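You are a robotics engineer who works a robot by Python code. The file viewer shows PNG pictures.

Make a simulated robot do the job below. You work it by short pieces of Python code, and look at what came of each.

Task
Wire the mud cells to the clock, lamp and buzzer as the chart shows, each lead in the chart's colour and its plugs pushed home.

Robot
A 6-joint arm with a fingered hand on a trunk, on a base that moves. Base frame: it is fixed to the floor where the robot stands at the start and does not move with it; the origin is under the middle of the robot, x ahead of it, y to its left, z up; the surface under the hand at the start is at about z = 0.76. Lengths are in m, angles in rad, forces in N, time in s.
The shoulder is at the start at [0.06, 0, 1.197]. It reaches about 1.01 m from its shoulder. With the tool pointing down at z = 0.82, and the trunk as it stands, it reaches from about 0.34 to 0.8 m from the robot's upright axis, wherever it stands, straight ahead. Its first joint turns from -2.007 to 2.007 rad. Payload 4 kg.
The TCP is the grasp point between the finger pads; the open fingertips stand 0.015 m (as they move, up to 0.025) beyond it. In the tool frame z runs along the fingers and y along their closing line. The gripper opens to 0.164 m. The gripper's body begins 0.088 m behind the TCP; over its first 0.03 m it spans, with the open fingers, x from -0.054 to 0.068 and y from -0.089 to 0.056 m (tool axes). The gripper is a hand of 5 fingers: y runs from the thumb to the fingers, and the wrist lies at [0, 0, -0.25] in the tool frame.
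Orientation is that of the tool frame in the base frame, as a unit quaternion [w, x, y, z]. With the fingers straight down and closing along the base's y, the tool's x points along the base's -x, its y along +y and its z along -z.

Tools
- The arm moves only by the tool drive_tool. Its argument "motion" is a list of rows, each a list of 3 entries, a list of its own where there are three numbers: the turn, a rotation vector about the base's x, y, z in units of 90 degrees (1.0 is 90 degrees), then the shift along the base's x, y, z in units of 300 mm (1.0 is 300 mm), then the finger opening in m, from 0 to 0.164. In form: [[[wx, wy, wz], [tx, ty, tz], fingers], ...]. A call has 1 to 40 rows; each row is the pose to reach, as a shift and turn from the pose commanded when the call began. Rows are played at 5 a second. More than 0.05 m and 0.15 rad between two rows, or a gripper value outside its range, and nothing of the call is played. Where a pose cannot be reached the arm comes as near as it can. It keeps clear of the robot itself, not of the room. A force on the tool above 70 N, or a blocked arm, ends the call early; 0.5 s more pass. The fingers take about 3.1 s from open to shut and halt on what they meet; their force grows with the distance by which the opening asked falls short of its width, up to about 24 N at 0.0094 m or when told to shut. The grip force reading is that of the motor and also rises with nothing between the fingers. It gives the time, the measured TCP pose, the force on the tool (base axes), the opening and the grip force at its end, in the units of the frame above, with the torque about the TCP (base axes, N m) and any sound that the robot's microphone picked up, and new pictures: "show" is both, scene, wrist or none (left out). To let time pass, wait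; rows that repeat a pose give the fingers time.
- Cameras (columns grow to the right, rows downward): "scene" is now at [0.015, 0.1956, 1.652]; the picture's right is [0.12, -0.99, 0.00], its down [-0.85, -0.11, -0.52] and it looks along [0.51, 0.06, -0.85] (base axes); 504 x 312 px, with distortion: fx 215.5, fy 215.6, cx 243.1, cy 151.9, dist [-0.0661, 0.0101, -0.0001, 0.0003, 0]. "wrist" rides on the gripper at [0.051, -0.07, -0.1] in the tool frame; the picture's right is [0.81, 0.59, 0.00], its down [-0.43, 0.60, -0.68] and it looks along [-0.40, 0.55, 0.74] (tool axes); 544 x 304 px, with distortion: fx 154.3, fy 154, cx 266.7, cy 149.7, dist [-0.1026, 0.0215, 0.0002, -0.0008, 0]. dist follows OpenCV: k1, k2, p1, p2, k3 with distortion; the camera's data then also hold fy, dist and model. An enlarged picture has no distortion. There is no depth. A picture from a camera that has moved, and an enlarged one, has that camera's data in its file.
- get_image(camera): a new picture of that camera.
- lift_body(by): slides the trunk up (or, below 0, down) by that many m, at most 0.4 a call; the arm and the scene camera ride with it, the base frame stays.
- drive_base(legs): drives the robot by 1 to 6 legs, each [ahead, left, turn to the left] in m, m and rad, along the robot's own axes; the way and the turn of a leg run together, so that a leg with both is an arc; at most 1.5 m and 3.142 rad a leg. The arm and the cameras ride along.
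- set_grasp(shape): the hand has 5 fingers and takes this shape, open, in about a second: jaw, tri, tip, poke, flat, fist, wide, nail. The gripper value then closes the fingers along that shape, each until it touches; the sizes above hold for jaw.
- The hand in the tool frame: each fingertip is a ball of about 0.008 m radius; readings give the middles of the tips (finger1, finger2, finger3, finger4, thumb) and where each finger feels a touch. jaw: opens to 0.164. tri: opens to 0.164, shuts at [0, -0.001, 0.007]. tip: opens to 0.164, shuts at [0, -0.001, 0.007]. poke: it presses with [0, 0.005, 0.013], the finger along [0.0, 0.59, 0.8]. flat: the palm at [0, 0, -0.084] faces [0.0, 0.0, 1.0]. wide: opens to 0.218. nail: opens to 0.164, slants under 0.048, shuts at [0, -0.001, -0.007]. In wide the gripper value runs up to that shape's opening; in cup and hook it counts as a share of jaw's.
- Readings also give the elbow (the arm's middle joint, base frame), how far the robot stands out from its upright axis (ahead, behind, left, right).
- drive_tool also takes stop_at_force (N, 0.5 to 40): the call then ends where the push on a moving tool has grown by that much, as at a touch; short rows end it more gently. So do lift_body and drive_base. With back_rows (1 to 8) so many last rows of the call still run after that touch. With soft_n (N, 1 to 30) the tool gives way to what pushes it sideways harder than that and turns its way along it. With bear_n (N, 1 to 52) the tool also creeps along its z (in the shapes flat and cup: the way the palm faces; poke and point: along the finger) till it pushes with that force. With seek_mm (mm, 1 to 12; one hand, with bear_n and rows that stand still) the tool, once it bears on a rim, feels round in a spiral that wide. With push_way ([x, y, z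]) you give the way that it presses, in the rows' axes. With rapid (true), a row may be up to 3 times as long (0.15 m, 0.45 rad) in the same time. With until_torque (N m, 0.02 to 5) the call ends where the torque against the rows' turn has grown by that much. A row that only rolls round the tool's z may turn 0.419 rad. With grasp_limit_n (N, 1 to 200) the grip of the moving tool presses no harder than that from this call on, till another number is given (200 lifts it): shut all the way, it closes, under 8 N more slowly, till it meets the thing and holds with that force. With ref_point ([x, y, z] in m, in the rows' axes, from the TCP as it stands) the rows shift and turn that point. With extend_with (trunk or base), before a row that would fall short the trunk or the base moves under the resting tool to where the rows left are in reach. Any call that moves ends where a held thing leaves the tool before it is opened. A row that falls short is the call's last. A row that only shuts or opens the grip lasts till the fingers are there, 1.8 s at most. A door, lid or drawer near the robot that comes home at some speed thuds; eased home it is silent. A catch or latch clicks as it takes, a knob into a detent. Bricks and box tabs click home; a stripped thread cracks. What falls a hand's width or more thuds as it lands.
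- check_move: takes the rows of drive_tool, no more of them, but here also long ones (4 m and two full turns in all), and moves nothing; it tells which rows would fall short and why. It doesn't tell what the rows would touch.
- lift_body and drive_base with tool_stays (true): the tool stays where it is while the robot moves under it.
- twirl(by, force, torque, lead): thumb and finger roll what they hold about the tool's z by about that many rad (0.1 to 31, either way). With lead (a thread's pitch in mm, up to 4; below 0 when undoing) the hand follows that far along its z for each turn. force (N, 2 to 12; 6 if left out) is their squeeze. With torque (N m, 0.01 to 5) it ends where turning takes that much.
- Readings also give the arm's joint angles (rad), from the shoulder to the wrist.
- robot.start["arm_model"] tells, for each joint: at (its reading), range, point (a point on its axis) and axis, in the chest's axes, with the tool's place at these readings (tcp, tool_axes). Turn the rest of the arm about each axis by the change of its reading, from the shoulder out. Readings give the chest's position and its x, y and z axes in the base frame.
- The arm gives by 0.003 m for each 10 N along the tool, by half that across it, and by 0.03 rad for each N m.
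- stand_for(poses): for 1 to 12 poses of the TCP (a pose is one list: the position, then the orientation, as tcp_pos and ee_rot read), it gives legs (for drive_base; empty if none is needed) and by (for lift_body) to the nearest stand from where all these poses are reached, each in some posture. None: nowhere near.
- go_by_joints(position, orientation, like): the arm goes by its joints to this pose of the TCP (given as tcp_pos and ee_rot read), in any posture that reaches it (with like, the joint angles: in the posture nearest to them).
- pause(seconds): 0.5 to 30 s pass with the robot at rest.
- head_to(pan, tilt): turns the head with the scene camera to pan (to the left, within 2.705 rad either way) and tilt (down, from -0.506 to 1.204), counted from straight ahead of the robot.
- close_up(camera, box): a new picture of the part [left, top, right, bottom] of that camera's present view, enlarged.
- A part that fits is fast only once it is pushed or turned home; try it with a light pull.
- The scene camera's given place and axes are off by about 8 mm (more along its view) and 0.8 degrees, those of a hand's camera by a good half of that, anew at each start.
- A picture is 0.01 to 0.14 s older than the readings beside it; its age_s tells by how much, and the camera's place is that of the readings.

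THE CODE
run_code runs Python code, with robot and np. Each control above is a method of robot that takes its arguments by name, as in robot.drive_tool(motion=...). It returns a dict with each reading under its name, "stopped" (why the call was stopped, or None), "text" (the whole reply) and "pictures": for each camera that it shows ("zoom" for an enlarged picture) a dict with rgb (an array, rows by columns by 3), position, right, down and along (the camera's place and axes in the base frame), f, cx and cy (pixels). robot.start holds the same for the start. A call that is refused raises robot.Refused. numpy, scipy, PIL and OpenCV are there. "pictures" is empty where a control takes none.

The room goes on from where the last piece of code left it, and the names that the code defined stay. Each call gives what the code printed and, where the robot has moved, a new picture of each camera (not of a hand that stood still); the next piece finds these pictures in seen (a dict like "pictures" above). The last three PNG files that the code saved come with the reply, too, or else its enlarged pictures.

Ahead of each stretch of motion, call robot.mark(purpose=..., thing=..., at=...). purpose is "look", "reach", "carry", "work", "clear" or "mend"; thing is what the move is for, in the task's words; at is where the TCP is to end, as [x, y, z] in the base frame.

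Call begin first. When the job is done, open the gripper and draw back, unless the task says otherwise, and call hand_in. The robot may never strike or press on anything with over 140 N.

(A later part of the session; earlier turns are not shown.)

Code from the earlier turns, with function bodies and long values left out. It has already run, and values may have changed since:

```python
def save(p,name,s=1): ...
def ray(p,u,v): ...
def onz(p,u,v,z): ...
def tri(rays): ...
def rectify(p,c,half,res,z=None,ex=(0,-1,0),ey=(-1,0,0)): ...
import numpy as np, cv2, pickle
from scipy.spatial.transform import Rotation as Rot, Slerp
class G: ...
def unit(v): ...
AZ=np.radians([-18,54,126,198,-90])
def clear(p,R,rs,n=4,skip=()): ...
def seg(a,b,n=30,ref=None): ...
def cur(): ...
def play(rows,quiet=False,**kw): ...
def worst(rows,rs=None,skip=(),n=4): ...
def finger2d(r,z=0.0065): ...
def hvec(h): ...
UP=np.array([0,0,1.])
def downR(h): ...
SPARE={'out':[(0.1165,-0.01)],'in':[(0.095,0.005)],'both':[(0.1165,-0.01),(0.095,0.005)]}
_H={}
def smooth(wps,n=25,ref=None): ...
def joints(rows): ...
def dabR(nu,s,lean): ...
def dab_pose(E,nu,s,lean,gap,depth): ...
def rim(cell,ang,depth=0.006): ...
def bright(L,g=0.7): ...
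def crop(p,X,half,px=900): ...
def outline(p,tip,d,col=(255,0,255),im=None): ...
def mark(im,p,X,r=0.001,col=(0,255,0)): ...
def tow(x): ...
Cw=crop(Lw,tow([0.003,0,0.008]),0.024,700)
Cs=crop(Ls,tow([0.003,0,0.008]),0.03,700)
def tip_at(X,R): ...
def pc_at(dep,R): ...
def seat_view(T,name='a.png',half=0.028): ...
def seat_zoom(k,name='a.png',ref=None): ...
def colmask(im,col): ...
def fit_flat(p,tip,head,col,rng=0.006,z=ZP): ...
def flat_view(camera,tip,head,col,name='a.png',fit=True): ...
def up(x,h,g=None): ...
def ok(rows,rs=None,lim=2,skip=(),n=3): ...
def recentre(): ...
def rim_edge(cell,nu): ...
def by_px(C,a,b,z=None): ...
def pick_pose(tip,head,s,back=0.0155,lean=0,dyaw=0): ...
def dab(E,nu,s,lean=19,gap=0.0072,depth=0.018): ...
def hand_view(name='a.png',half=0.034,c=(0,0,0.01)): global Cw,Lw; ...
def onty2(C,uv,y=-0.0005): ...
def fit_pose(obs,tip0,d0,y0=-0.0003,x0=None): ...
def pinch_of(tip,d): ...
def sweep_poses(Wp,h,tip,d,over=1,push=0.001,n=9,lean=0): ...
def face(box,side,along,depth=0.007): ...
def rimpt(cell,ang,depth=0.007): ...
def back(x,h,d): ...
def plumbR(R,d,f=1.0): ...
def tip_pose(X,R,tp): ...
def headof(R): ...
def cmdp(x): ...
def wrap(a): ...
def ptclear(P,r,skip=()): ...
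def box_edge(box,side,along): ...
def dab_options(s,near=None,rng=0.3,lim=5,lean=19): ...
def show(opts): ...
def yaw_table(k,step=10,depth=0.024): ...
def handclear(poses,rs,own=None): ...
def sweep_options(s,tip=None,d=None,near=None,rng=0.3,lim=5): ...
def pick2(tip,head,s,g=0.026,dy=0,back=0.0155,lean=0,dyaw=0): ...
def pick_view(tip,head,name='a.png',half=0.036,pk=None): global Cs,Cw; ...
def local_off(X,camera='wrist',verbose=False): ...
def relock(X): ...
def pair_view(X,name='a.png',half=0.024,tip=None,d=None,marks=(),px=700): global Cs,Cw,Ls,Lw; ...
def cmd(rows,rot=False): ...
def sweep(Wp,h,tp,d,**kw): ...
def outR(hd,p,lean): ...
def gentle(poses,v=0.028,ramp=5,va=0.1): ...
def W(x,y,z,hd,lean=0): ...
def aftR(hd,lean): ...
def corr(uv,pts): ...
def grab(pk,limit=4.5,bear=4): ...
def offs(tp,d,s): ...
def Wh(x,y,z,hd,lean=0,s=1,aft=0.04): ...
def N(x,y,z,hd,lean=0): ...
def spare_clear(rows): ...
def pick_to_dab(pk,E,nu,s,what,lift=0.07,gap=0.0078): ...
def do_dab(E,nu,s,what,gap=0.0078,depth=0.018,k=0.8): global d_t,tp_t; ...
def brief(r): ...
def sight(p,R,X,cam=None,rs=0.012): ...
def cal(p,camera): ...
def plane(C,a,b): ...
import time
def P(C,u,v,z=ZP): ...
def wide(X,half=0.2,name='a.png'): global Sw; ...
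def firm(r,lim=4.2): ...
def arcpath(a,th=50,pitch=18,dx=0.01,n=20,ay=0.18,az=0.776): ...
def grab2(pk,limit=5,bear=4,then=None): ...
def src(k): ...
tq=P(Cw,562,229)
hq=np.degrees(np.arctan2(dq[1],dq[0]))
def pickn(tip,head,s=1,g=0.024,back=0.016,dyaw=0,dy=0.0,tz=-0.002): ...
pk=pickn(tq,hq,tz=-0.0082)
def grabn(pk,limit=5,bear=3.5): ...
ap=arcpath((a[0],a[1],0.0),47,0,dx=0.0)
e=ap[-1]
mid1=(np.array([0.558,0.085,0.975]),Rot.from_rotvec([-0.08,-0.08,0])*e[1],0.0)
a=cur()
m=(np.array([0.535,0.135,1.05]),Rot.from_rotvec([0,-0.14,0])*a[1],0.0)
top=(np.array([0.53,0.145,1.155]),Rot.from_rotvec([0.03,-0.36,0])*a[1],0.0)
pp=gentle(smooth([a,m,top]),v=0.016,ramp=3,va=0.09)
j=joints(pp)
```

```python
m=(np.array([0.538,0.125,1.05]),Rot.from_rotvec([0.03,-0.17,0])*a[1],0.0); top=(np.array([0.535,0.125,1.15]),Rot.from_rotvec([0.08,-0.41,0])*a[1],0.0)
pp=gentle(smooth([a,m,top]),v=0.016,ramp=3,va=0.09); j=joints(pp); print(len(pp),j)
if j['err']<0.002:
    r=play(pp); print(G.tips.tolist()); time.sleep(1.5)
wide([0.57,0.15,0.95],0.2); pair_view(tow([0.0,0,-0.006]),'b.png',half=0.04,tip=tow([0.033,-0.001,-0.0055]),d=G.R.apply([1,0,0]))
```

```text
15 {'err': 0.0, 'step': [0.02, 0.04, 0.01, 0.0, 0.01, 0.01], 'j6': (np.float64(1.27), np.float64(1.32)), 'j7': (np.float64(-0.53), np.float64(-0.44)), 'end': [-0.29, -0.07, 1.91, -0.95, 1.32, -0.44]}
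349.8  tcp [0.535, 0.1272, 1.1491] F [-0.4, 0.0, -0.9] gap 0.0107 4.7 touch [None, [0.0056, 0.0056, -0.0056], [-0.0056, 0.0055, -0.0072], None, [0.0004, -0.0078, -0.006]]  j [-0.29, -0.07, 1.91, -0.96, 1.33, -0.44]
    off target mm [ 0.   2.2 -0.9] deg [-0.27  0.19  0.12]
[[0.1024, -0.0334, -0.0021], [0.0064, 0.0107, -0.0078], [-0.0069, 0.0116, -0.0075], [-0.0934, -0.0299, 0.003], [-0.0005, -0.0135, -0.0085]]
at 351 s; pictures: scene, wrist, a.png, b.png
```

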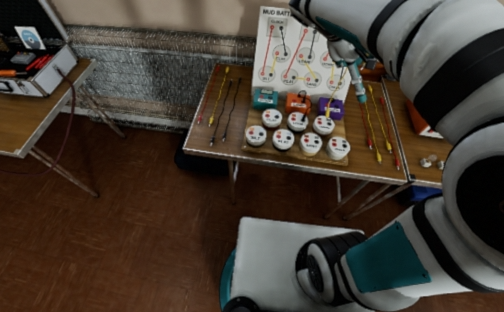

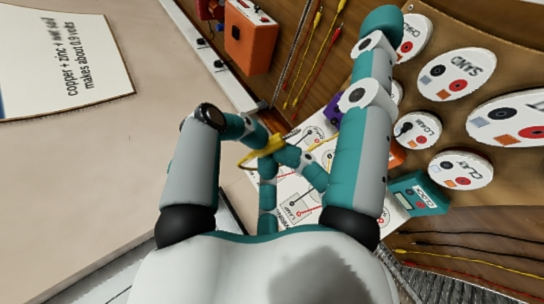

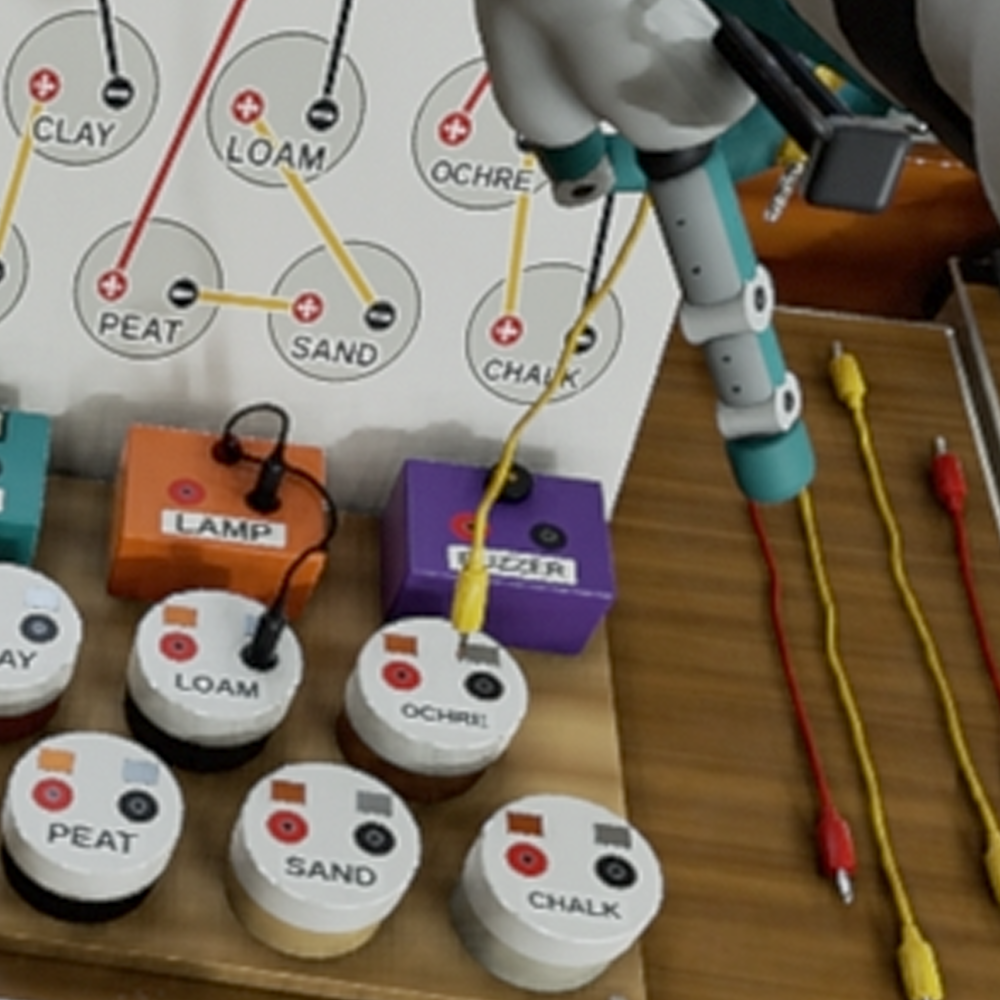

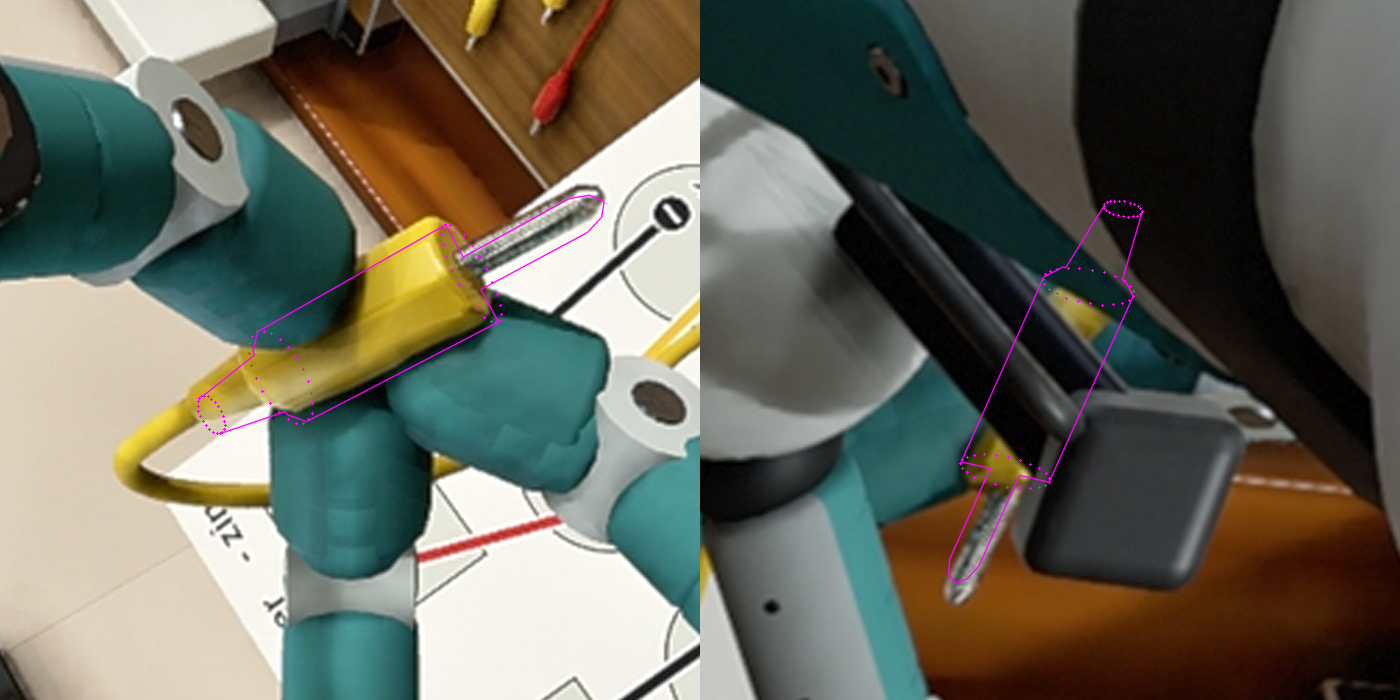

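```python
kink=tow([-0.036,0,-0.006]); print('kink',kink)
o,d=ray(Sw,465,645)
for z in (0.82,0.83,0.84,0.85): print(onz(Sw,465,645,z))
wide([0.62,0.50,0.77],0.17)
L=Sw
im,X=rectify(Sw,np.array([0.62,0.50,0.7625]),(0.15,0.17),0.0003); im=im.copy()
for x in np.arange(0.45,0.80,0.05):
    v=int(round((0.62+0.17-x)/0.0003)); cv2.line(im,(0,v),(20,v),(0,255,0),1); cv2.putText(im,'%.2f'%x,(22,v+4),0,0.5,(0,255,0))
for y in np.arange(0.36,0.66,0.02):
    u=int(round((0.65-y)/0.0003)); cv2.line(im,(u,0),(u,im.shape[0]),(0,160,0),1); cv2.putText(im,'%.2f'%y,(u+2,15),0,0.5,(0,255,0))
save(im,'a.png')
```

```text
kink [0.5588 0.1228 1.1764]
[0.6104 0.1169 0.82  ]
[0.6013 0.1209 0.83  ]
[0.5921 0.125  0.84  ]
[0.5829 0.1291 0.85  ]
at 351 s; pictures: a.png
```

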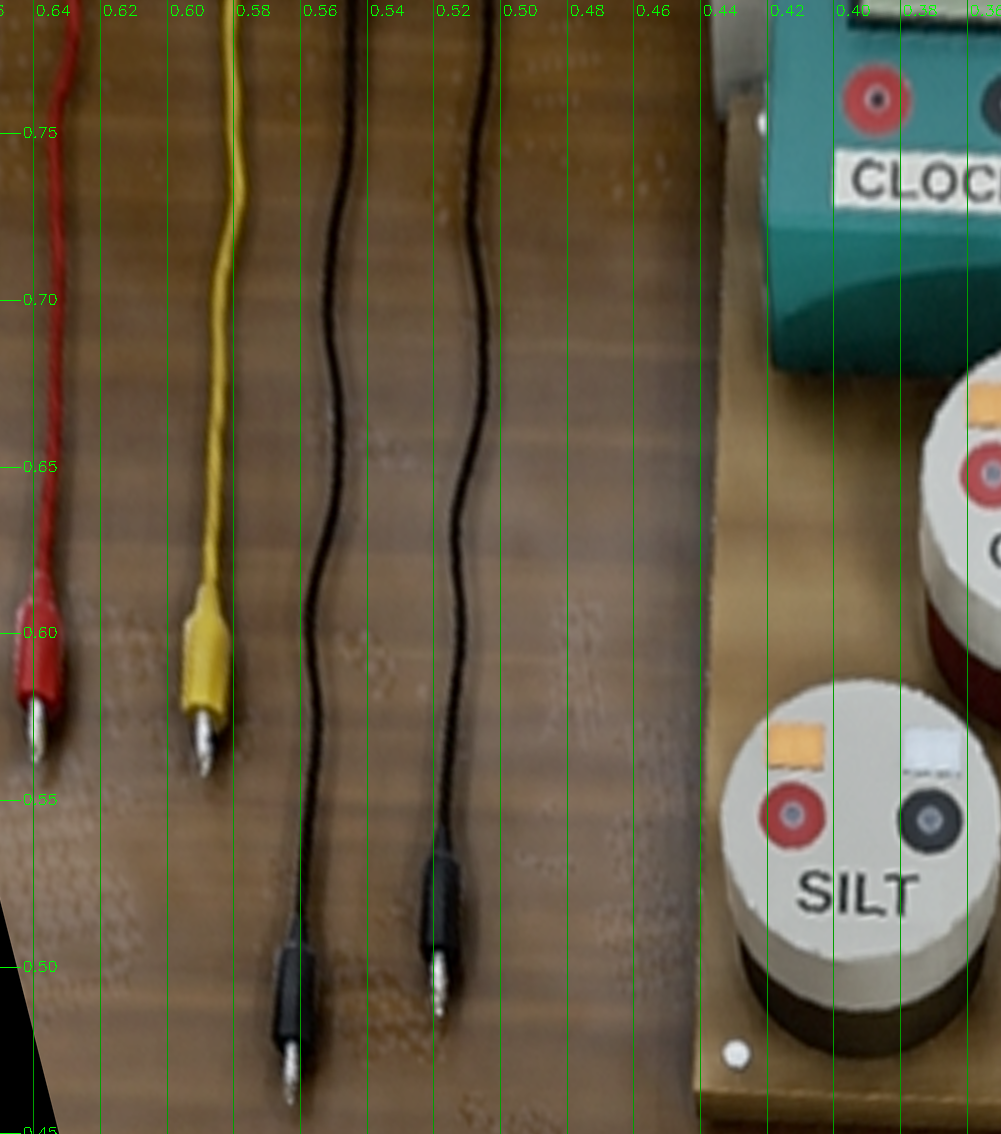

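```python
def RW(x,y,z,hd,roll,pitch):
    """tool x toward hd; roll: the fingers' side lower; pitch: the pin's side lower"""
    R=downR(hd); R=R*Rot.from_rotvec([0,-np.radians(pitch),0]); R=R*Rot.from_rotvec([np.radians(roll),0,0]); return (np.array([x,y,z]),R,0.0)
t=RW(0,0,0,180,30,0)[1]; print(t.apply([0,1,0]),RW(0,0,0,180,0,20)[1].apply([1,0,0]))
a=cur(); print(headof(a[1]),a[1].apply([1,0,0]),a[1].apply([0,1,0]))
x_=a[1].apply([1,0,0]); p_=np.degrees(np.arcsin(-x_[2])); r_=np.degrees(np.arcsin(-a[1].apply([0,1,0])[2]/np.cos(np.radians(p_)))); print(p_,r_)
for hd,ro,pi in ((175,35,25),(175,35,30),(185,35,25),(190,35,20),(190,30,20)):
    wps=[a,RW(0.51,0.22,1.15,165,43,35),RW(0.55,0.39,1.14,(165+hd)/2+3,(43+ro)/2,(35+pi)/2),RW(0.628,0.505,1.095,hd,ro,pi)]
    pp=gentle(smooth(wps),v=0.026,ramp=5,va=0.09); print(hd,ro,pi,len(pp),joints(pp))
```

```text
[ 0.     0.866 -0.5  ] [-0.9397  0.     -0.342 ]
160.68865699399467 [-0.7091  0.2485 -0.6599] [ 0.6348  0.6324 -0.444 ]
41.29452350828108 36.22105406850915
175 35 25 21 {'err': 0.2149, 'step': [0.04, 0.06, 0.07, 0.02, 0.04, 0.01], 'j6': (np.float64(1.33), np.float64(1.41)), 'j7': (np.float64(-0.54), np.float64(-0.43)), 'end': [-0.73, 0.52, 1.26, -0.72, 1.41, -0.54]}
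175 35 30 21 {'err': 0.1802, 'step': [0.04, 0.06, 0.07, 0.01, 0.04, 0.01], 'j6': (np.float64(1.33), np.float64(1.41)), 'j7': (np.float64(-0.47), np.float64(-0.41)), 'end': [-0.75, 0.53, 1.26, -0.77, 1.41, -0.47]}
185 35 25 21 {'err': 0.1456, 'step': [0.04, 0.06, 0.07, 0.01, 0.04, 0.03], 'j6': (np.float64(1.33), np.float64(1.41)), 'j7': (np.float64(-0.67), np.float64(-0.43)), 'end': [-0.75, 0.52, 1.23, -0.74, 1.41, -0.67]}
190 35 20 21 {'err': 0.1409, 'step': [0.04, 0.06, 0.07, 0.02, 0.04, 0.04], 'j6': (np.float64(1.33), np.float64(1.41)), 'j7': (np.float64(-0.81), np.float64(-0.43)), 'end': [-0.74, 0.52, 1.22, -0.7, 1.41, -0.81]}
190 30 20 21 {'err': 0.1321, 'step': [0.04, 0.06, 0.08, 0.03, 0.04, 0.04], 'j6': (np.float64(1.33), np.float64(1.41)), 'j7': (np.float64(-0.85), np.float64(-0.43)), 'end': [-0.72, 0.52, 1.18, -0.63, 1.41, -0.85]}
at 351 s; pictures: none, as the robot has not moved
```

```python
for hd,ro,pi in ((205,30,30),(205,25,28),(210,30,28),(200,30,36),(210,35,34)):
    wps=[a,RW(0.51,0.22,1.148,172,35,40),RW(0.55,0.39,1.125,(172+hd)/2+6,(35+ro)/2,(40+pi)/2+1),RW(0.628,0.495,1.075,hd,ro,pi)]
    pp=gentle(smooth(wps),v=0.026,ramp=5,va=0.09); print(hd,ro,pi,len(pp),joints(pp))
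```

```text
205 30 30 21 {'err': 0.0, 'step': [0.06, 0.06, 0.06, 0.02, 0.03, 0.04], 'j6': (np.float64(1.09), np.float64(1.33)), 'j7': (np.float64(-0.84), np.float64(-0.44)), 'end': [-0.73, 0.36, 1.49, -0.75, 1.09, -0.84]}
205 25 28 21 {'err': 0.0, 'step': [0.05, 0.06, 0.06, 0.03, 0.03, 0.05], 'j6': (np.float64(1.06), np.float64(1.33)), 'j7': (np.float64(-0.95), np.float64(-0.44)), 'end': [-0.69, 0.34, 1.48, -0.64, 1.06, -0.95]}
210 30 28 21 {'err': 0.0, 'step': [0.06, 0.06, 0.06, 0.02, 0.03, 0.05], 'j6': (np.float64(1.05), np.float64(1.33)), 'j7': (np.float64(-0.95), np.float64(-0.44)), 'end': [-0.71, 0.34, 1.51, -0.71, 1.05, -0.95]}
200 30 36 21 {'err': 0.0, 'step': [0.06, 0.06, 0.05, 0.01, 0.03, 0.02], 'j6': (np.float64(1.08), np.float64(1.33)), 'j7': (np.float64(-0.65), np.float64(-0.44)), 'end': [-0.75, 0.35, 1.53, -0.84, 1.08, -0.65]}
210 35 34 21 {'err': 0.0, 'step': [0.06, 0.05, 0.05, 0.01, 0.03, 0.03], 'j6': (np.float64(1.02), np.float64(1.33)), 'j7': (np.float64(-0.75), np.float64(-0.44)), 'end': [-0.75, 0.32, 1.58, -0.89, 1.02, -0.75]}
at 351 s; pictures: none, as the robot has not moved
```

```python
wps=[a,RW(0.51,0.22,1.148,172,35,40),RW(0.55,0.385,1.132,195,31,33),RW(0.635,0.497,1.08,205,28,22)]
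pp=gentle(smooth(wps),v=0.026,ramp=5,va=0.09); j=joints(pp); print(len(pp),j)
robot.mark(purpose='carry',thing='yellow lead (PEAT− to SAND+): lay its free plug in the left lane',at=[0.635,0.497,1.08])
if j['err']<0.002: r=play(pp); time.sleep(1.5)
pair_view(np.array([0.665,0.51,0.82]),'a.png',half=0.07)
pair_view(tow([0.0,0,-0.006]),'b.png',half=0.04,tip=tow([0.033,-0.001,-0.0055]),d=G.R.apply([1,0,0]))
```

```text
21 {'err': 0.0, 'step': [0.05, 0.07, 0.08, 0.03, 0.02, 0.06], 'j6': (np.float64(1.18), np.float64(1.33)), 'j7': (np.float64(-1.04), np.float64(-0.44)), 'end': [-0.7, 0.43, 1.32, -0.61, 1.22, -1.04]}
356.0  tcp [0.6357, 0.4987, 1.0785] F [0.2, -0.5, 1.1] gap 0.0106 5.0 touch [None, [0.0059, 0.0066, -0.0057], [-0.006, 0.0069, -0.0049], None, [-0.0003, -0.0079, -0.006]]  j [-0.7, 0.42, 1.34, -0.61, 1.21, -1.04]
    off target mm [ 0.7  1.7 -1.5] deg [ 0.04 -0.22 -0.08]
at 359 s; pictures: scene, wrist, a.png, b.png
```

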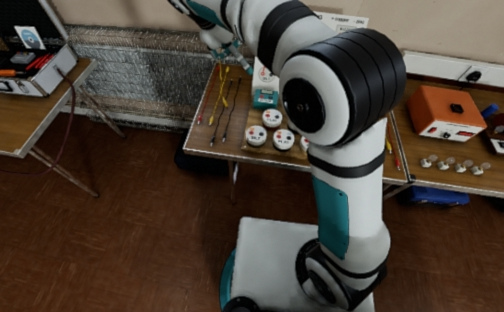

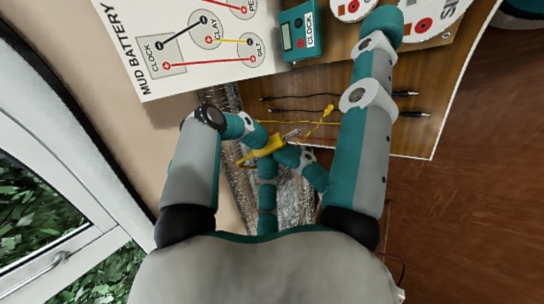

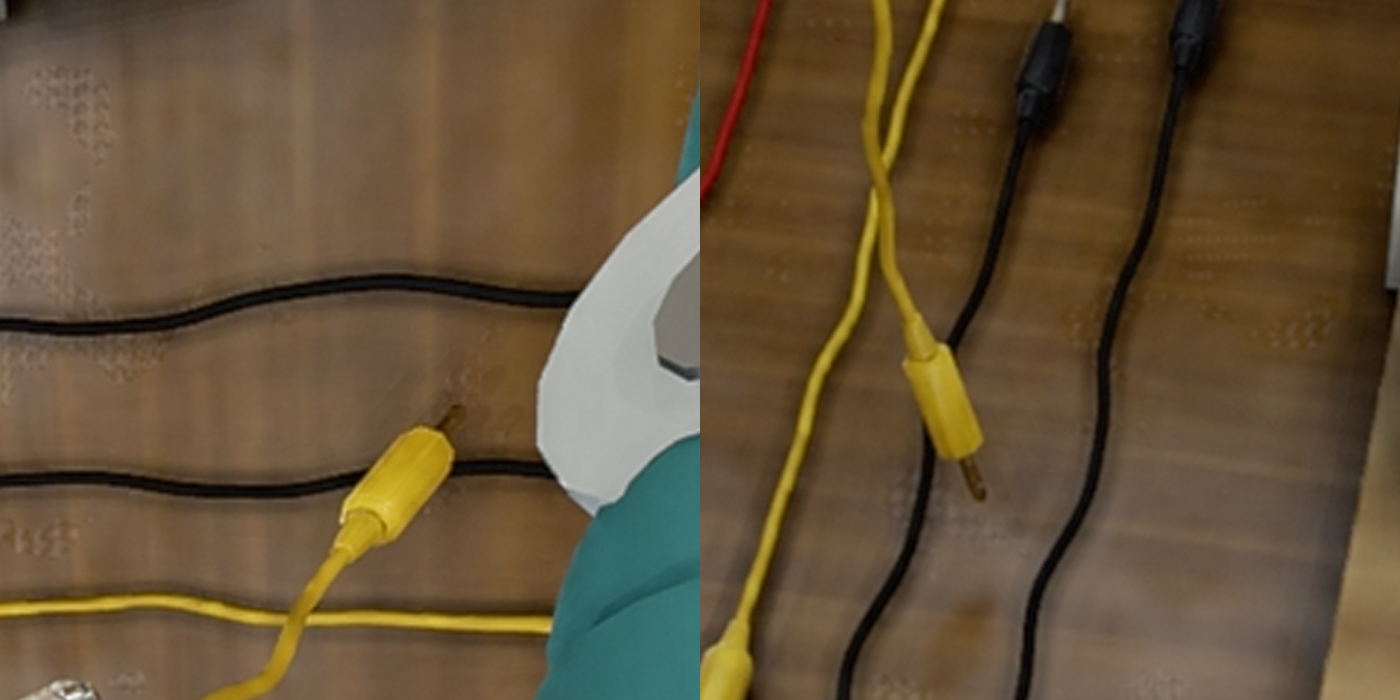

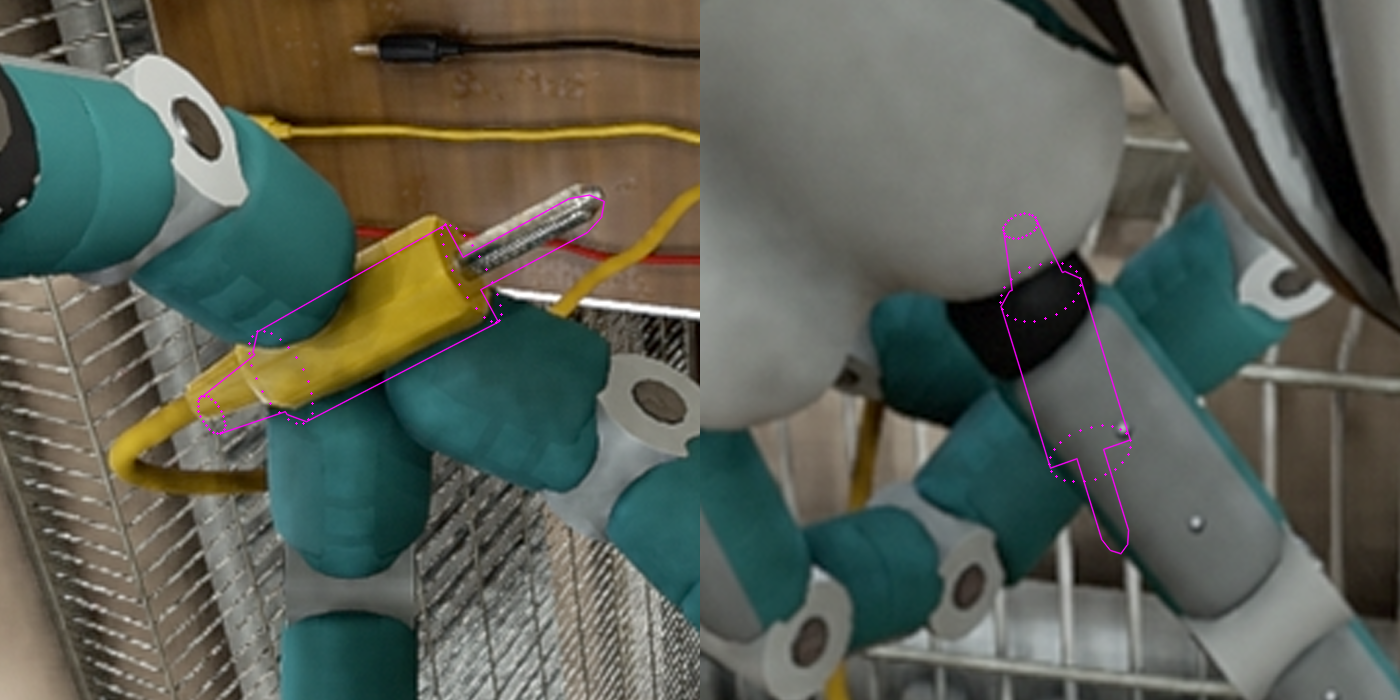

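```python
pair_view(np.array([0.665,0.51,0.82]),'a.png',half=0.07)
tP,e1=tri([ray(Cw,462,408),ray(Cs,981-700,499)]); bP,e2=tri([ray(Cw,340,555),ray(Cs,913-700,316)])
print(tP,e1,bP,e2,np.linalg.norm(tP-bP),unit(tP-bP),tP-G.p)
```

```text
[0.6554 0.5307 0.7748] [np.float64(0.0023733431292793502), np.float64(0.0023733431292793953)] [0.6664 0.5471 0.8267] [np.float64(0.00269619285642125), np.float64(0.0026961928564213683)] 0.05554077647084964 [-0.1988 -0.2938 -0.935 ] [ 0.0197  0.032  -0.3037]
at 359 s; pictures: a.png
```

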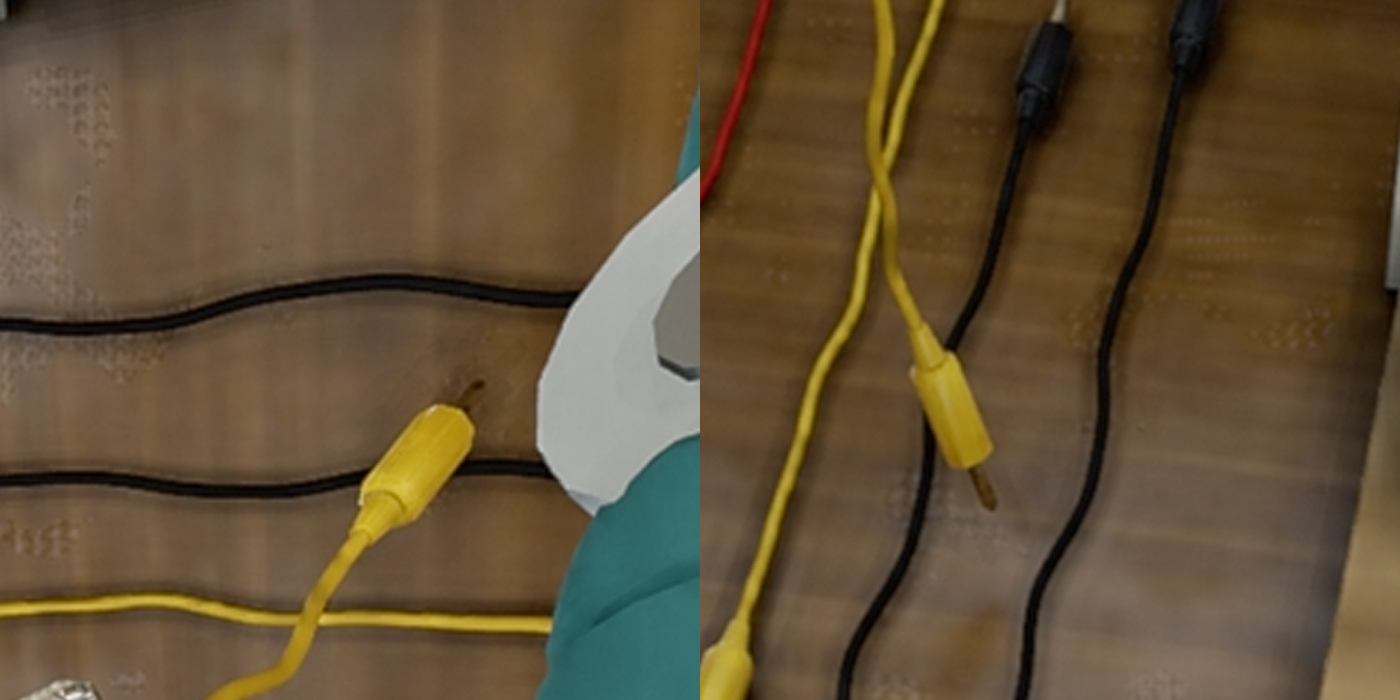

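```python
lib=r'''
G.tz=-0.0078
def hand_local(r):
    key=(round(float(r),3),G.spare,G.tz)
    if key in _H: return _H[key]
    C=[];Rr=[];L=[]
    for i,a in enumerate(AZ):
        sp=i in (0,3)
        for J in ([finger2d(*s) for s in SPARE[G.spare]] if sp else [finger2d(max(key[0]-0.001,0.013),G.tz)]):
            for j,(n,rad) in enumerate(((6,0.010),(4,0.009),(3,0.0085))):
                for s in np.linspace(0,1,n+1)[1:]:
                    c=J[j]+(J[j+1]-J[j])*s; C.append([c[0]*np.cos(a),c[0]*np.sin(a),c[1]]); Rr.append(rad)
                    L.append('spare%d'%i if sp else 'tip%d'%i if j==2 else 'fin%d'%i)
    for z,rr,sr in ((-0.10,0.040,0.018),(-0.122,0.040,0.018),(-0.16,0.022,0.02),(-0.2,0.025,0.025),(-0.25,0.03,0.03)):
        for a in np.linspace(0,2*np.pi,15,endpoint=False): C.append([rr*np.cos(a),rr*np.sin(a),z]); Rr.append(sr); L.append('palm' if z>-.13 else 'wrist')
    C+= [[0.056,-0.077,-0.111],[0.042,-0.058,-0.125]]; Rr+=[0.021,0.012]; L+=['cam','cam']
    _H[key]=(np.array(C),np.array(Rr),L); return _H[key]
def dab_pose(E,nu,s,lean,gap,depth):
    R=dabR(nu,s,lean); m=np.array([-0.004*s,-0.0012,G.tz])
    return (E+hvec(nu)*gap-UP*depth-R.apply(m),R,G.cg)
def pinch_of(tip,d): return tip+d*((np.array([0,0,G.tz-0.0008])-tip)@d)
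def flat_t(s=1): return np.array([0.033*s,-0.001,G.tz+0.0023])
def hv(name='b.png',tp=None,d=None,half=0.034,s=1):
    tp=flat_t(s) if tp is None else tp; d=np.array([s,0,0.]) if d is None else d
    pair_view(tow(tp-d*0.027),name,half=half,tip=tow(tp),d=G.R.apply(d))
'''
open('lib24.py','w').write(lib); exec(lib)
for z in (0.0065,-0.0078):
    J=finger2d(0.013,z); print(J.round(4).tolist(),np.degrees(np.arctan2(*(J[2]-J[3])*[1,-1])))
G.spare='in'
for nu in (180,170,160):
  E=rim_edge('SILT',nu)
  for lean in (15,19,24):
    for dp in (0.012,0.017):
        p=dab_pose(E,nu,1,lean,0.0082,dp); print(nu,lean,dp,[c for c in clear(p[0],p[1],0.012,4)],(p[0]+p[1].apply([0.1,-0.033,0])).round(3))
```

```text
[[0.042, -0.0866], [0.0416, -0.0366], [0.0263, -0.0074], [0.013, 0.0065]] 43.82958255680465
[[0.042, -0.0866], [0.0533, -0.0379], [0.0315, -0.0131], [0.013, -0.0078]] 73.95304457586958
180 15 0.012 [(-4.4, 'SILT', 'spare3'), (6.7, 'table', 'spare0'), (23.1, 'CLAY', 'spare3'), (23.1, 'PEAT', 'fin4')] [0.37  0.328 0.778]
180 15 0.017 [(-8.1, 'SILT', 'spare3'), (1.7, 'table', 'spare0'), (20.2, 'board', 'tip1'), (20.4, 'PEAT', 'fin4')] [0.37  0.328 0.773]
180 19 0.012 [(-2.2, 'SILT', 'spare3'), (1.6, 'table', 'spare0'), (23.9, 'board', 'tip1'), (24.4, 'PEAT', 'fin4')] [0.373 0.328 0.773]
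180 19 0.017 [(-5.3, 'SILT', 'spare3'), (-3.4, 'table', 'spare0'), (19.2, 'board', 'tip1'), (21.7, 'PEAT', 'fin4')] [0.373 0.328 0.768]
180 24 0.012 [(-4.6, 'table', 'spare0'), (1.1, 'SILT', 'tip2'), (22.6, 'board', 'tip1'), (25.8, 'PEAT', 'fin4')] [0.376 0.328 0.766]
180 24 0.017 [(-9.6, 'table', 'spare0'), (-0.2, 'SILT', 'spare3'), (17.9, 'board', 'tip1'), (23.2, 'PEAT', 'fin4')] [0.376 0.328 0.761]
170 15 0.012 [(-4.4, 'SILT', 'spare3'), (6.7, 'table', 'spare0'), (17.2, 'CLAY', 'spare3'), (24.4, 'board', 'tip1')] [0.361 0.352 0.778]
170 15 0.017 [(-8.1, 'SILT', 'spare3'), (1.7, 'table', 'spare0'), (16.8, 'CLAY', 'spare3'), (19.6, 'board', 'tip1')] [0.361 0.352 0.773]
170 19 0.012 [(-2.2, 'SILT', 'spare3'), (1.6, 'table', 'spare0'), (20.3, 'CLAY', 'spare3'), (23.4, 'board', 'tip1')] [0.364 0.351 0.773]
170 19 0.017 [(-5.3, 'SILT', 'spare3'), (-3.4, 'table', 'spare0'), (18.6, 'board', 'tip1'), (18.7, 'CLAY', 'spare3')] [0.364 0.351 0.768]
170 24 0.012 [(-4.6, 'table', 'spare0'), (1.1, 'SILT', 'tip2'), (22.1, 'board', 'tip1'), (26.1, 'CLAY', 'spare3')] [0.367 0.351 0.766]
170 24 0.017 [(-9.6, 'table', 'spare0'), (-0.2, 'SILT', 'spare3'), (17.3, 'board', 'tip1'), (23.5, 'CLAY', 'spare3')] [0.367 0.351 0.761]
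160 15 0.012 [(-4.4, 'SILT', 'spare3'), (6.7, 'table', 'spare0'), (13.3, 'CLAY', 'spare3'), (23.6, 'board', 'tip1')] [0.357 0.377 0.778]
160 15 0.017 [(-8.1, 'SILT', 'spare3'), (1.7, 'table', 'spare0'), (12.8, 'CLAY', 'spare3'), (18.7, 'board', 'tip1')] [0.357 0.377 0.773]
160 19 0.012 [(-2.2, 'SILT', 'spare3'), (1.6, 'table', 'spare0'), (16.9, 'CLAY', 'spare3'), (22.6, 'board', 'tip1')] [0.359 0.376 0.773]
160 19 0.017 [(-5.3, 'SILT', 'spare3'), (-3.4, 'table', 'spare0'), (15.1, 'CLAY', 'spare3'), (17.7, 'board', 'tip1')] [0.359 0.376 0.768]
160 24 0.012 [(-4.6, 'table', 'spare0'), (1.1, 'SILT', 'tip2'), (21.4, 'board', 'tip1'), (23.3, 'CLAY', 'spare3')] [0.362 0.375 0.766]
160 24 0.017 [(-9.6, 'table', 'spare0'), (-0.2, 'SILT', 'spare3'), (16.4, 'board', 'tip1'), (20.5, 'CLAY', 'spare3')] [0.362 0.375 0.761]
at 359 s; pictures: none, as the robot has not moved
```

```python
a=cur(); nu=176; E=rim_edge('SILT',nu); dh=dab_pose(E,nu,1,24,0.0085,-0.016); dh=(dh[0],dh[1],0.0)
w1=[a,RW(0.668,0.468,1.078,205,28,22),RW(0.674,0.463,1.072,205,28,22)]
w2=[w1[-1],RW(0.668,0.458,1.060,205,28,22),RW(0.625,0.425,1.047,205,27,22),RW(0.575,0.395,1.005,205,24,22),RW(0.525,0.385,0.945,202,16,22)]
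pp=gentle(smooth(w1),v=0.012,ramp=3)+gentle(smooth(w2),v=0.02,ramp=3); j=joints(pp); print(len(pp),j)
if j['err']<0.002: r=play(pp)
pair_view(np.array([0.66,0.48,0.785]),'a.png',half=0.07)
hv()
```

```text
22 {'err': 0.0, 'step': [0.02, 0.06, 0.09, 0.02, 0.05, 0.02], 'j6': (np.float64(0.71), np.float64(1.21)), 'j7': (np.float64(-1.12), np.float64(-0.97)), 'end': [-0.56, 0.07, 2.1, -0.54, 0.71, -0.97]}
363.8  tcp [0.525, 0.385, 0.9448] F [1.0, -0.7, 0.0] gap 0.0114 4.7 touch [None, [0.0052, 0.0071, -0.0065], [-0.007, 0.0053, -0.0057], None, [-0.0004, -0.0068, -0.0062]]  j [-0.56, 0.08, 2.1, -0.54, 0.71, -0.96]
    off target mm [ 0.   0.  -0.2] deg [-0.11  0.03 -0.07]
at 364 s; pictures: scene, wrist, a.png, b.png
```

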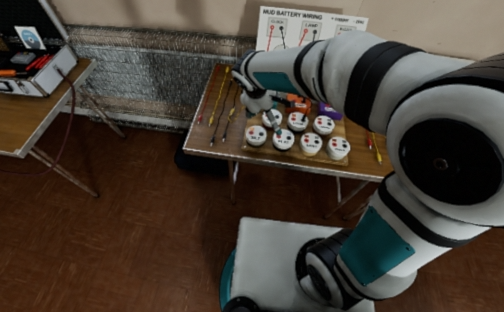

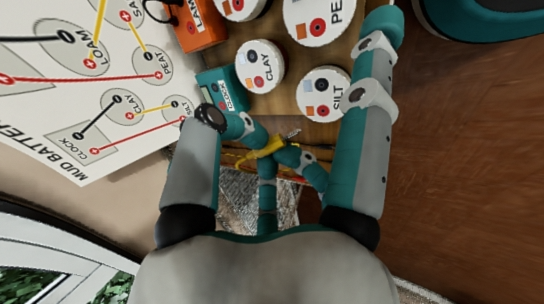

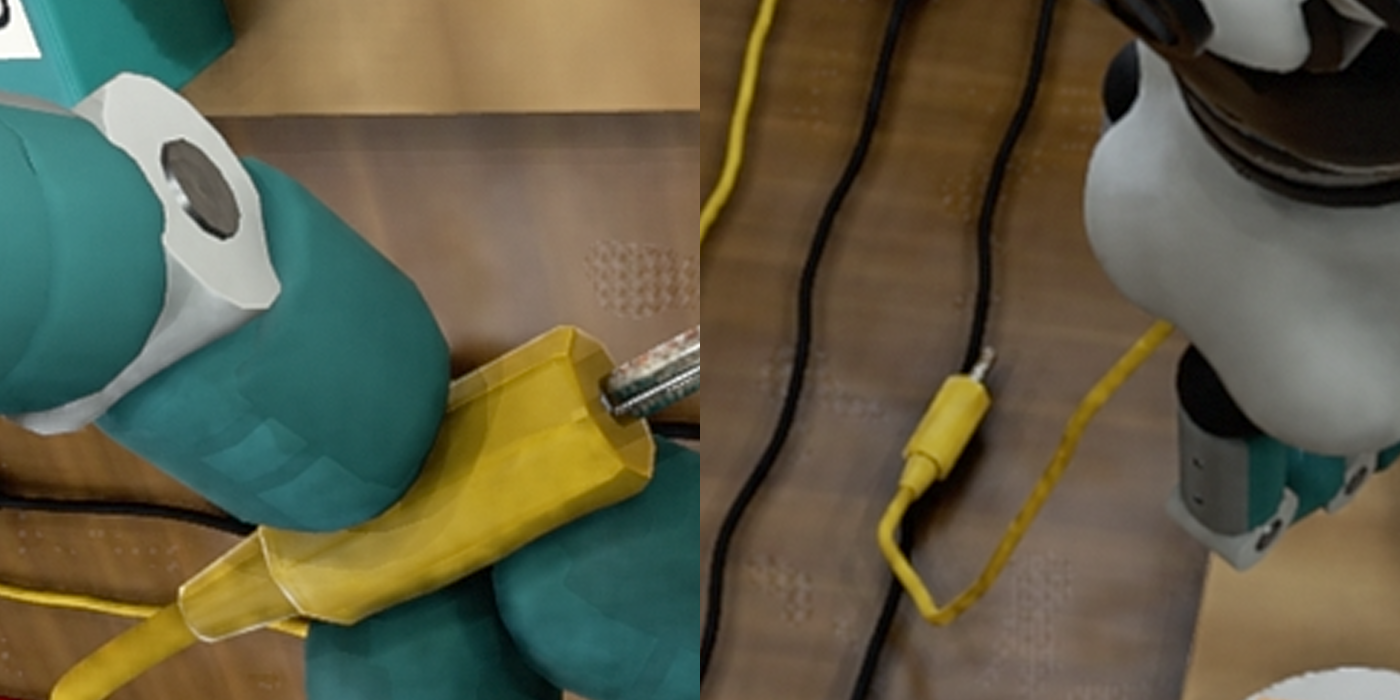

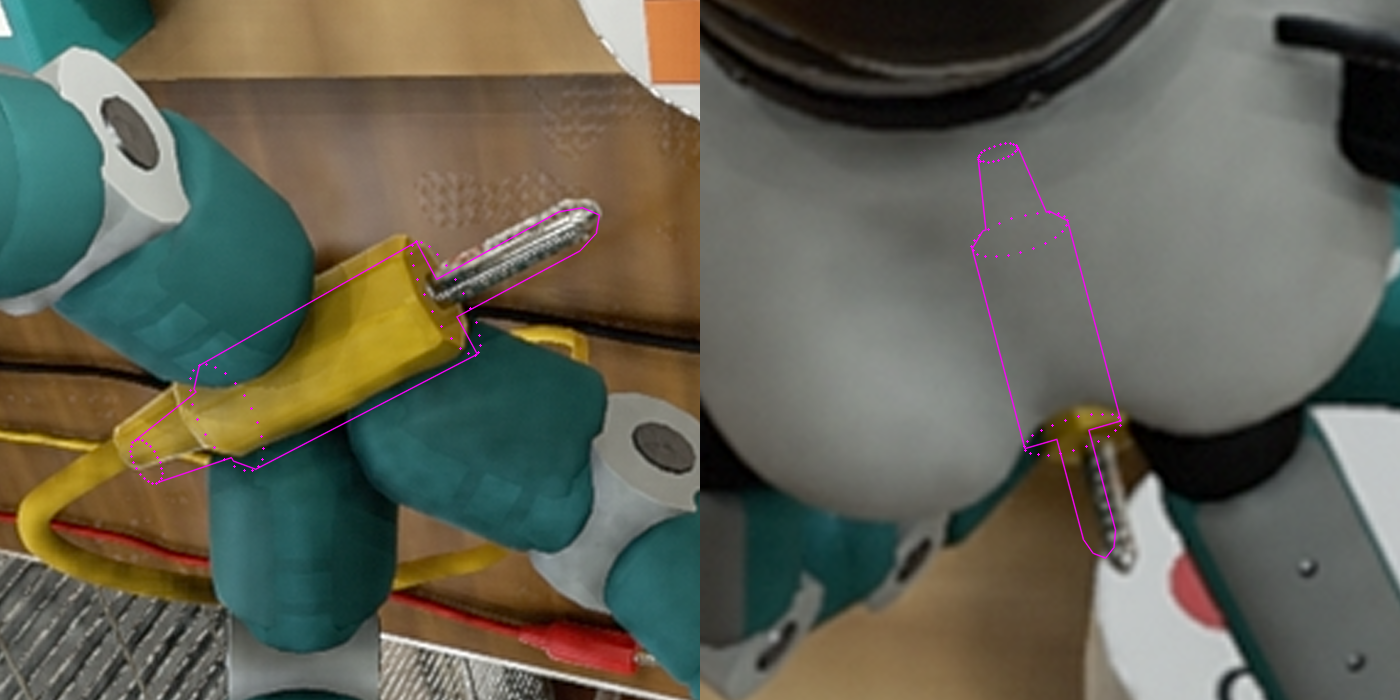

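```python
a=cur(); G.spare='in'
pp=gentle(smooth([a,(dh[0]+[0.012,0,0.04],dh[1],0.0),dh]),v=0.022,ramp=2,va=0.1); print(joints(pp),worst(pp,rs=0.012))
robot.mark(purpose='carry',thing='yellow lead, first plug: to a rim to tilt it pin-down',at=[float(v) for v in dh[0]])
r=play(pp); relock(E); hv(half=0.04); wide([0.56,0.44,0.79],0.16)
```

```text
{'err': 0.0, 'step': [0.01, 0.03, 0.05, 0.06, 0.05, 0.08], 'j6': (np.float64(0.39), np.float64(0.7)), 'j7': (np.float64(-0.96), np.float64(-0.53)), 'end': [-0.62, 0.15, 2.36, -0.74, 0.39, -0.53]} [(10.3, 'SILT', 'tip2', 8), (23.4, 'table', 'spare0', 8), (44.4, 'PEAT', 'fin4', 8), (45.7, 'CLAY', 'spare3', 8)]
366.6  tcp [0.4525, 0.3938, 0.8272] F [0.4, -0.5, 0.2] gap 0.0109 5.1 touch [None, [0.0053, 0.0057, -0.0054], [-0.0058, 0.0066, -0.0061], None, [0.0006, -0.0073, -0.0058]]  j [-0.62, 0.15, 2.36, -0.73, 0.4, -0.54]
    off target mm [-0.9  0.3 -1. ] deg [-0.28  0.2  -0.09]
ow [-1.1  0.3  0. ] os [-0.8  1.   0. ]
at 367 s; pictures: scene, wrist, b.png, a.png
```

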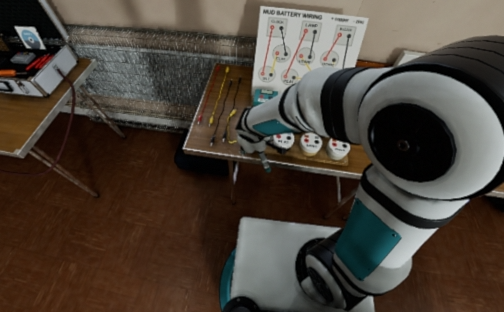

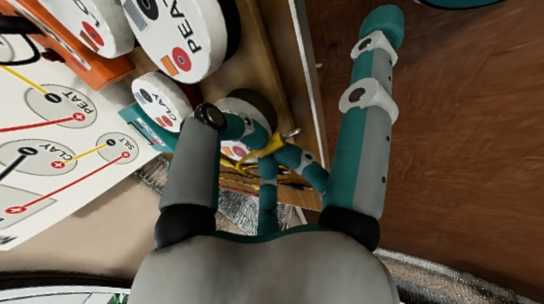

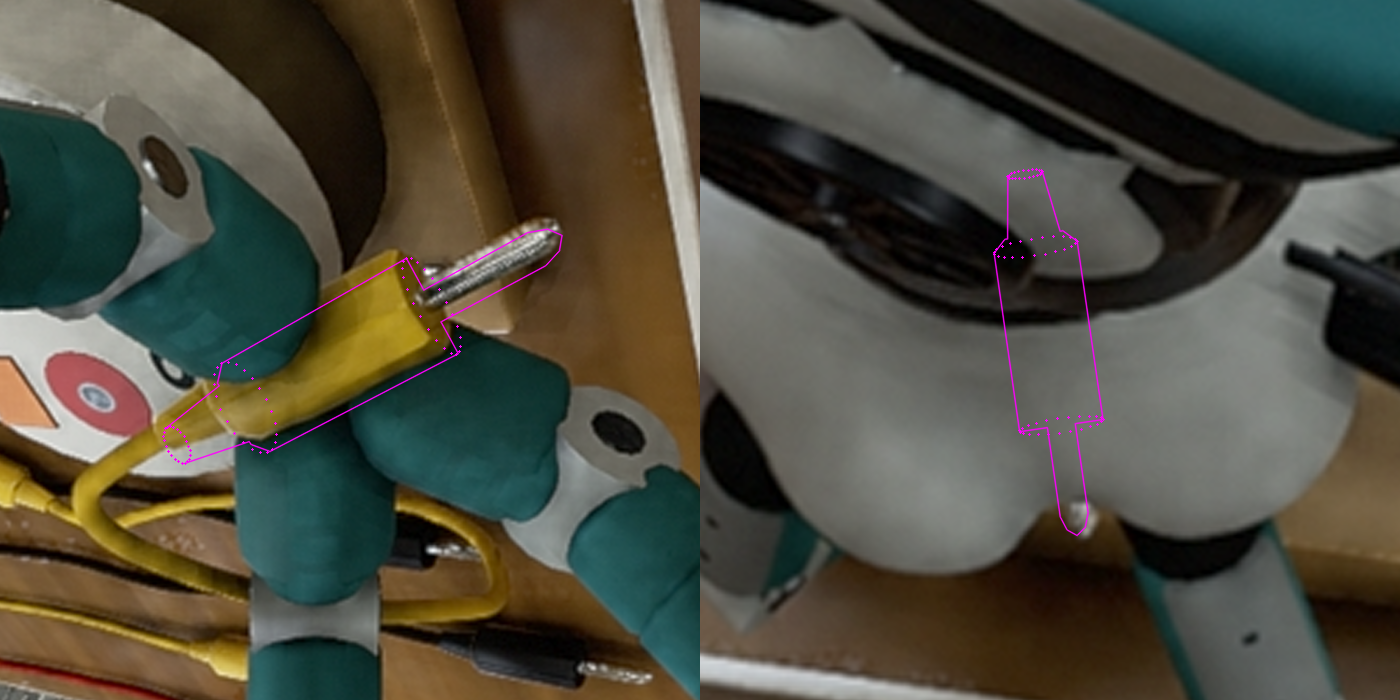

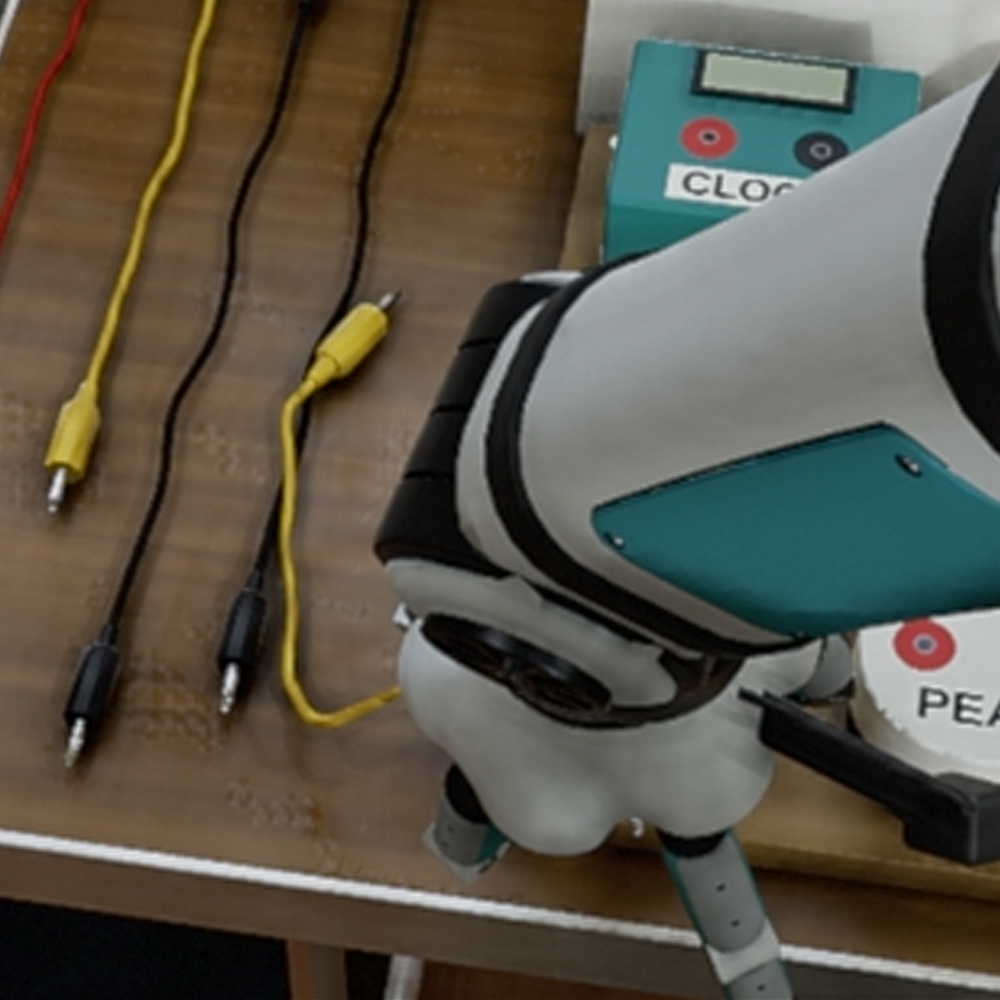

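```python
def dabn(E,nu,s,lean,gap,d0,d1,what='the plug'):
    e=(G.p-G.cpos)*[1,1,0]; n=max(2,int(np.ceil((d1-d0)/0.0045))+1)
    rows=[dab_pose(E,nu,s,lean,gap,dp) for dp in np.linspace(d0,d1,n)]; rows=[(p-e,R,g) for p,R,g in rows]
    robot.mark(purpose='work',thing='tilt '+what+' pin-down on a rim',at=[float(v) for v in rows[-1][0]])
    r=play(rows,stop_at_force=8); print('   tips',G.tips[[1,2,4]].tolist()); return r
def guess(s,ang,off=0.001): 
    d=np.array([s*np.cos(np.radians(ang)),0,np.sin(np.radians(ang))]); n=np.array([-s*d[2],0,abs(d[0])])
    return np.array([0,-0.001,G.tz])+n*off+d*0.033,d
r=dabn(E+G.ow*0.8,nu,1,24,0.0085,-0.010,0.006,'the yellow plug')
hv('b.png',*guess(1,35))
```

```text
368.0  tcp [0.4536, 0.3935, 0.8061] F [-1.9, -0.3, 1.2] gap 0.0118 4.8 touch [None, [0.0061, 0.0062, -0.0036], [-0.0051, 0.0075, -0.0078], None, [-0.0002, -0.0072, -0.0088]]  j [-0.62, 0.2, 2.37, -0.85, 0.36, -0.42]
    off target mm [ 0.2  0.1 -0.1] deg [-0.27  0.09 -0.08]
   tips [[0.0085, 0.0127, -0.0072], [-0.0067, 0.0101, -0.0083], [0.0001, -0.0118, -0.0084]]
at 368 s; pictures: scene, wrist, b.png
```

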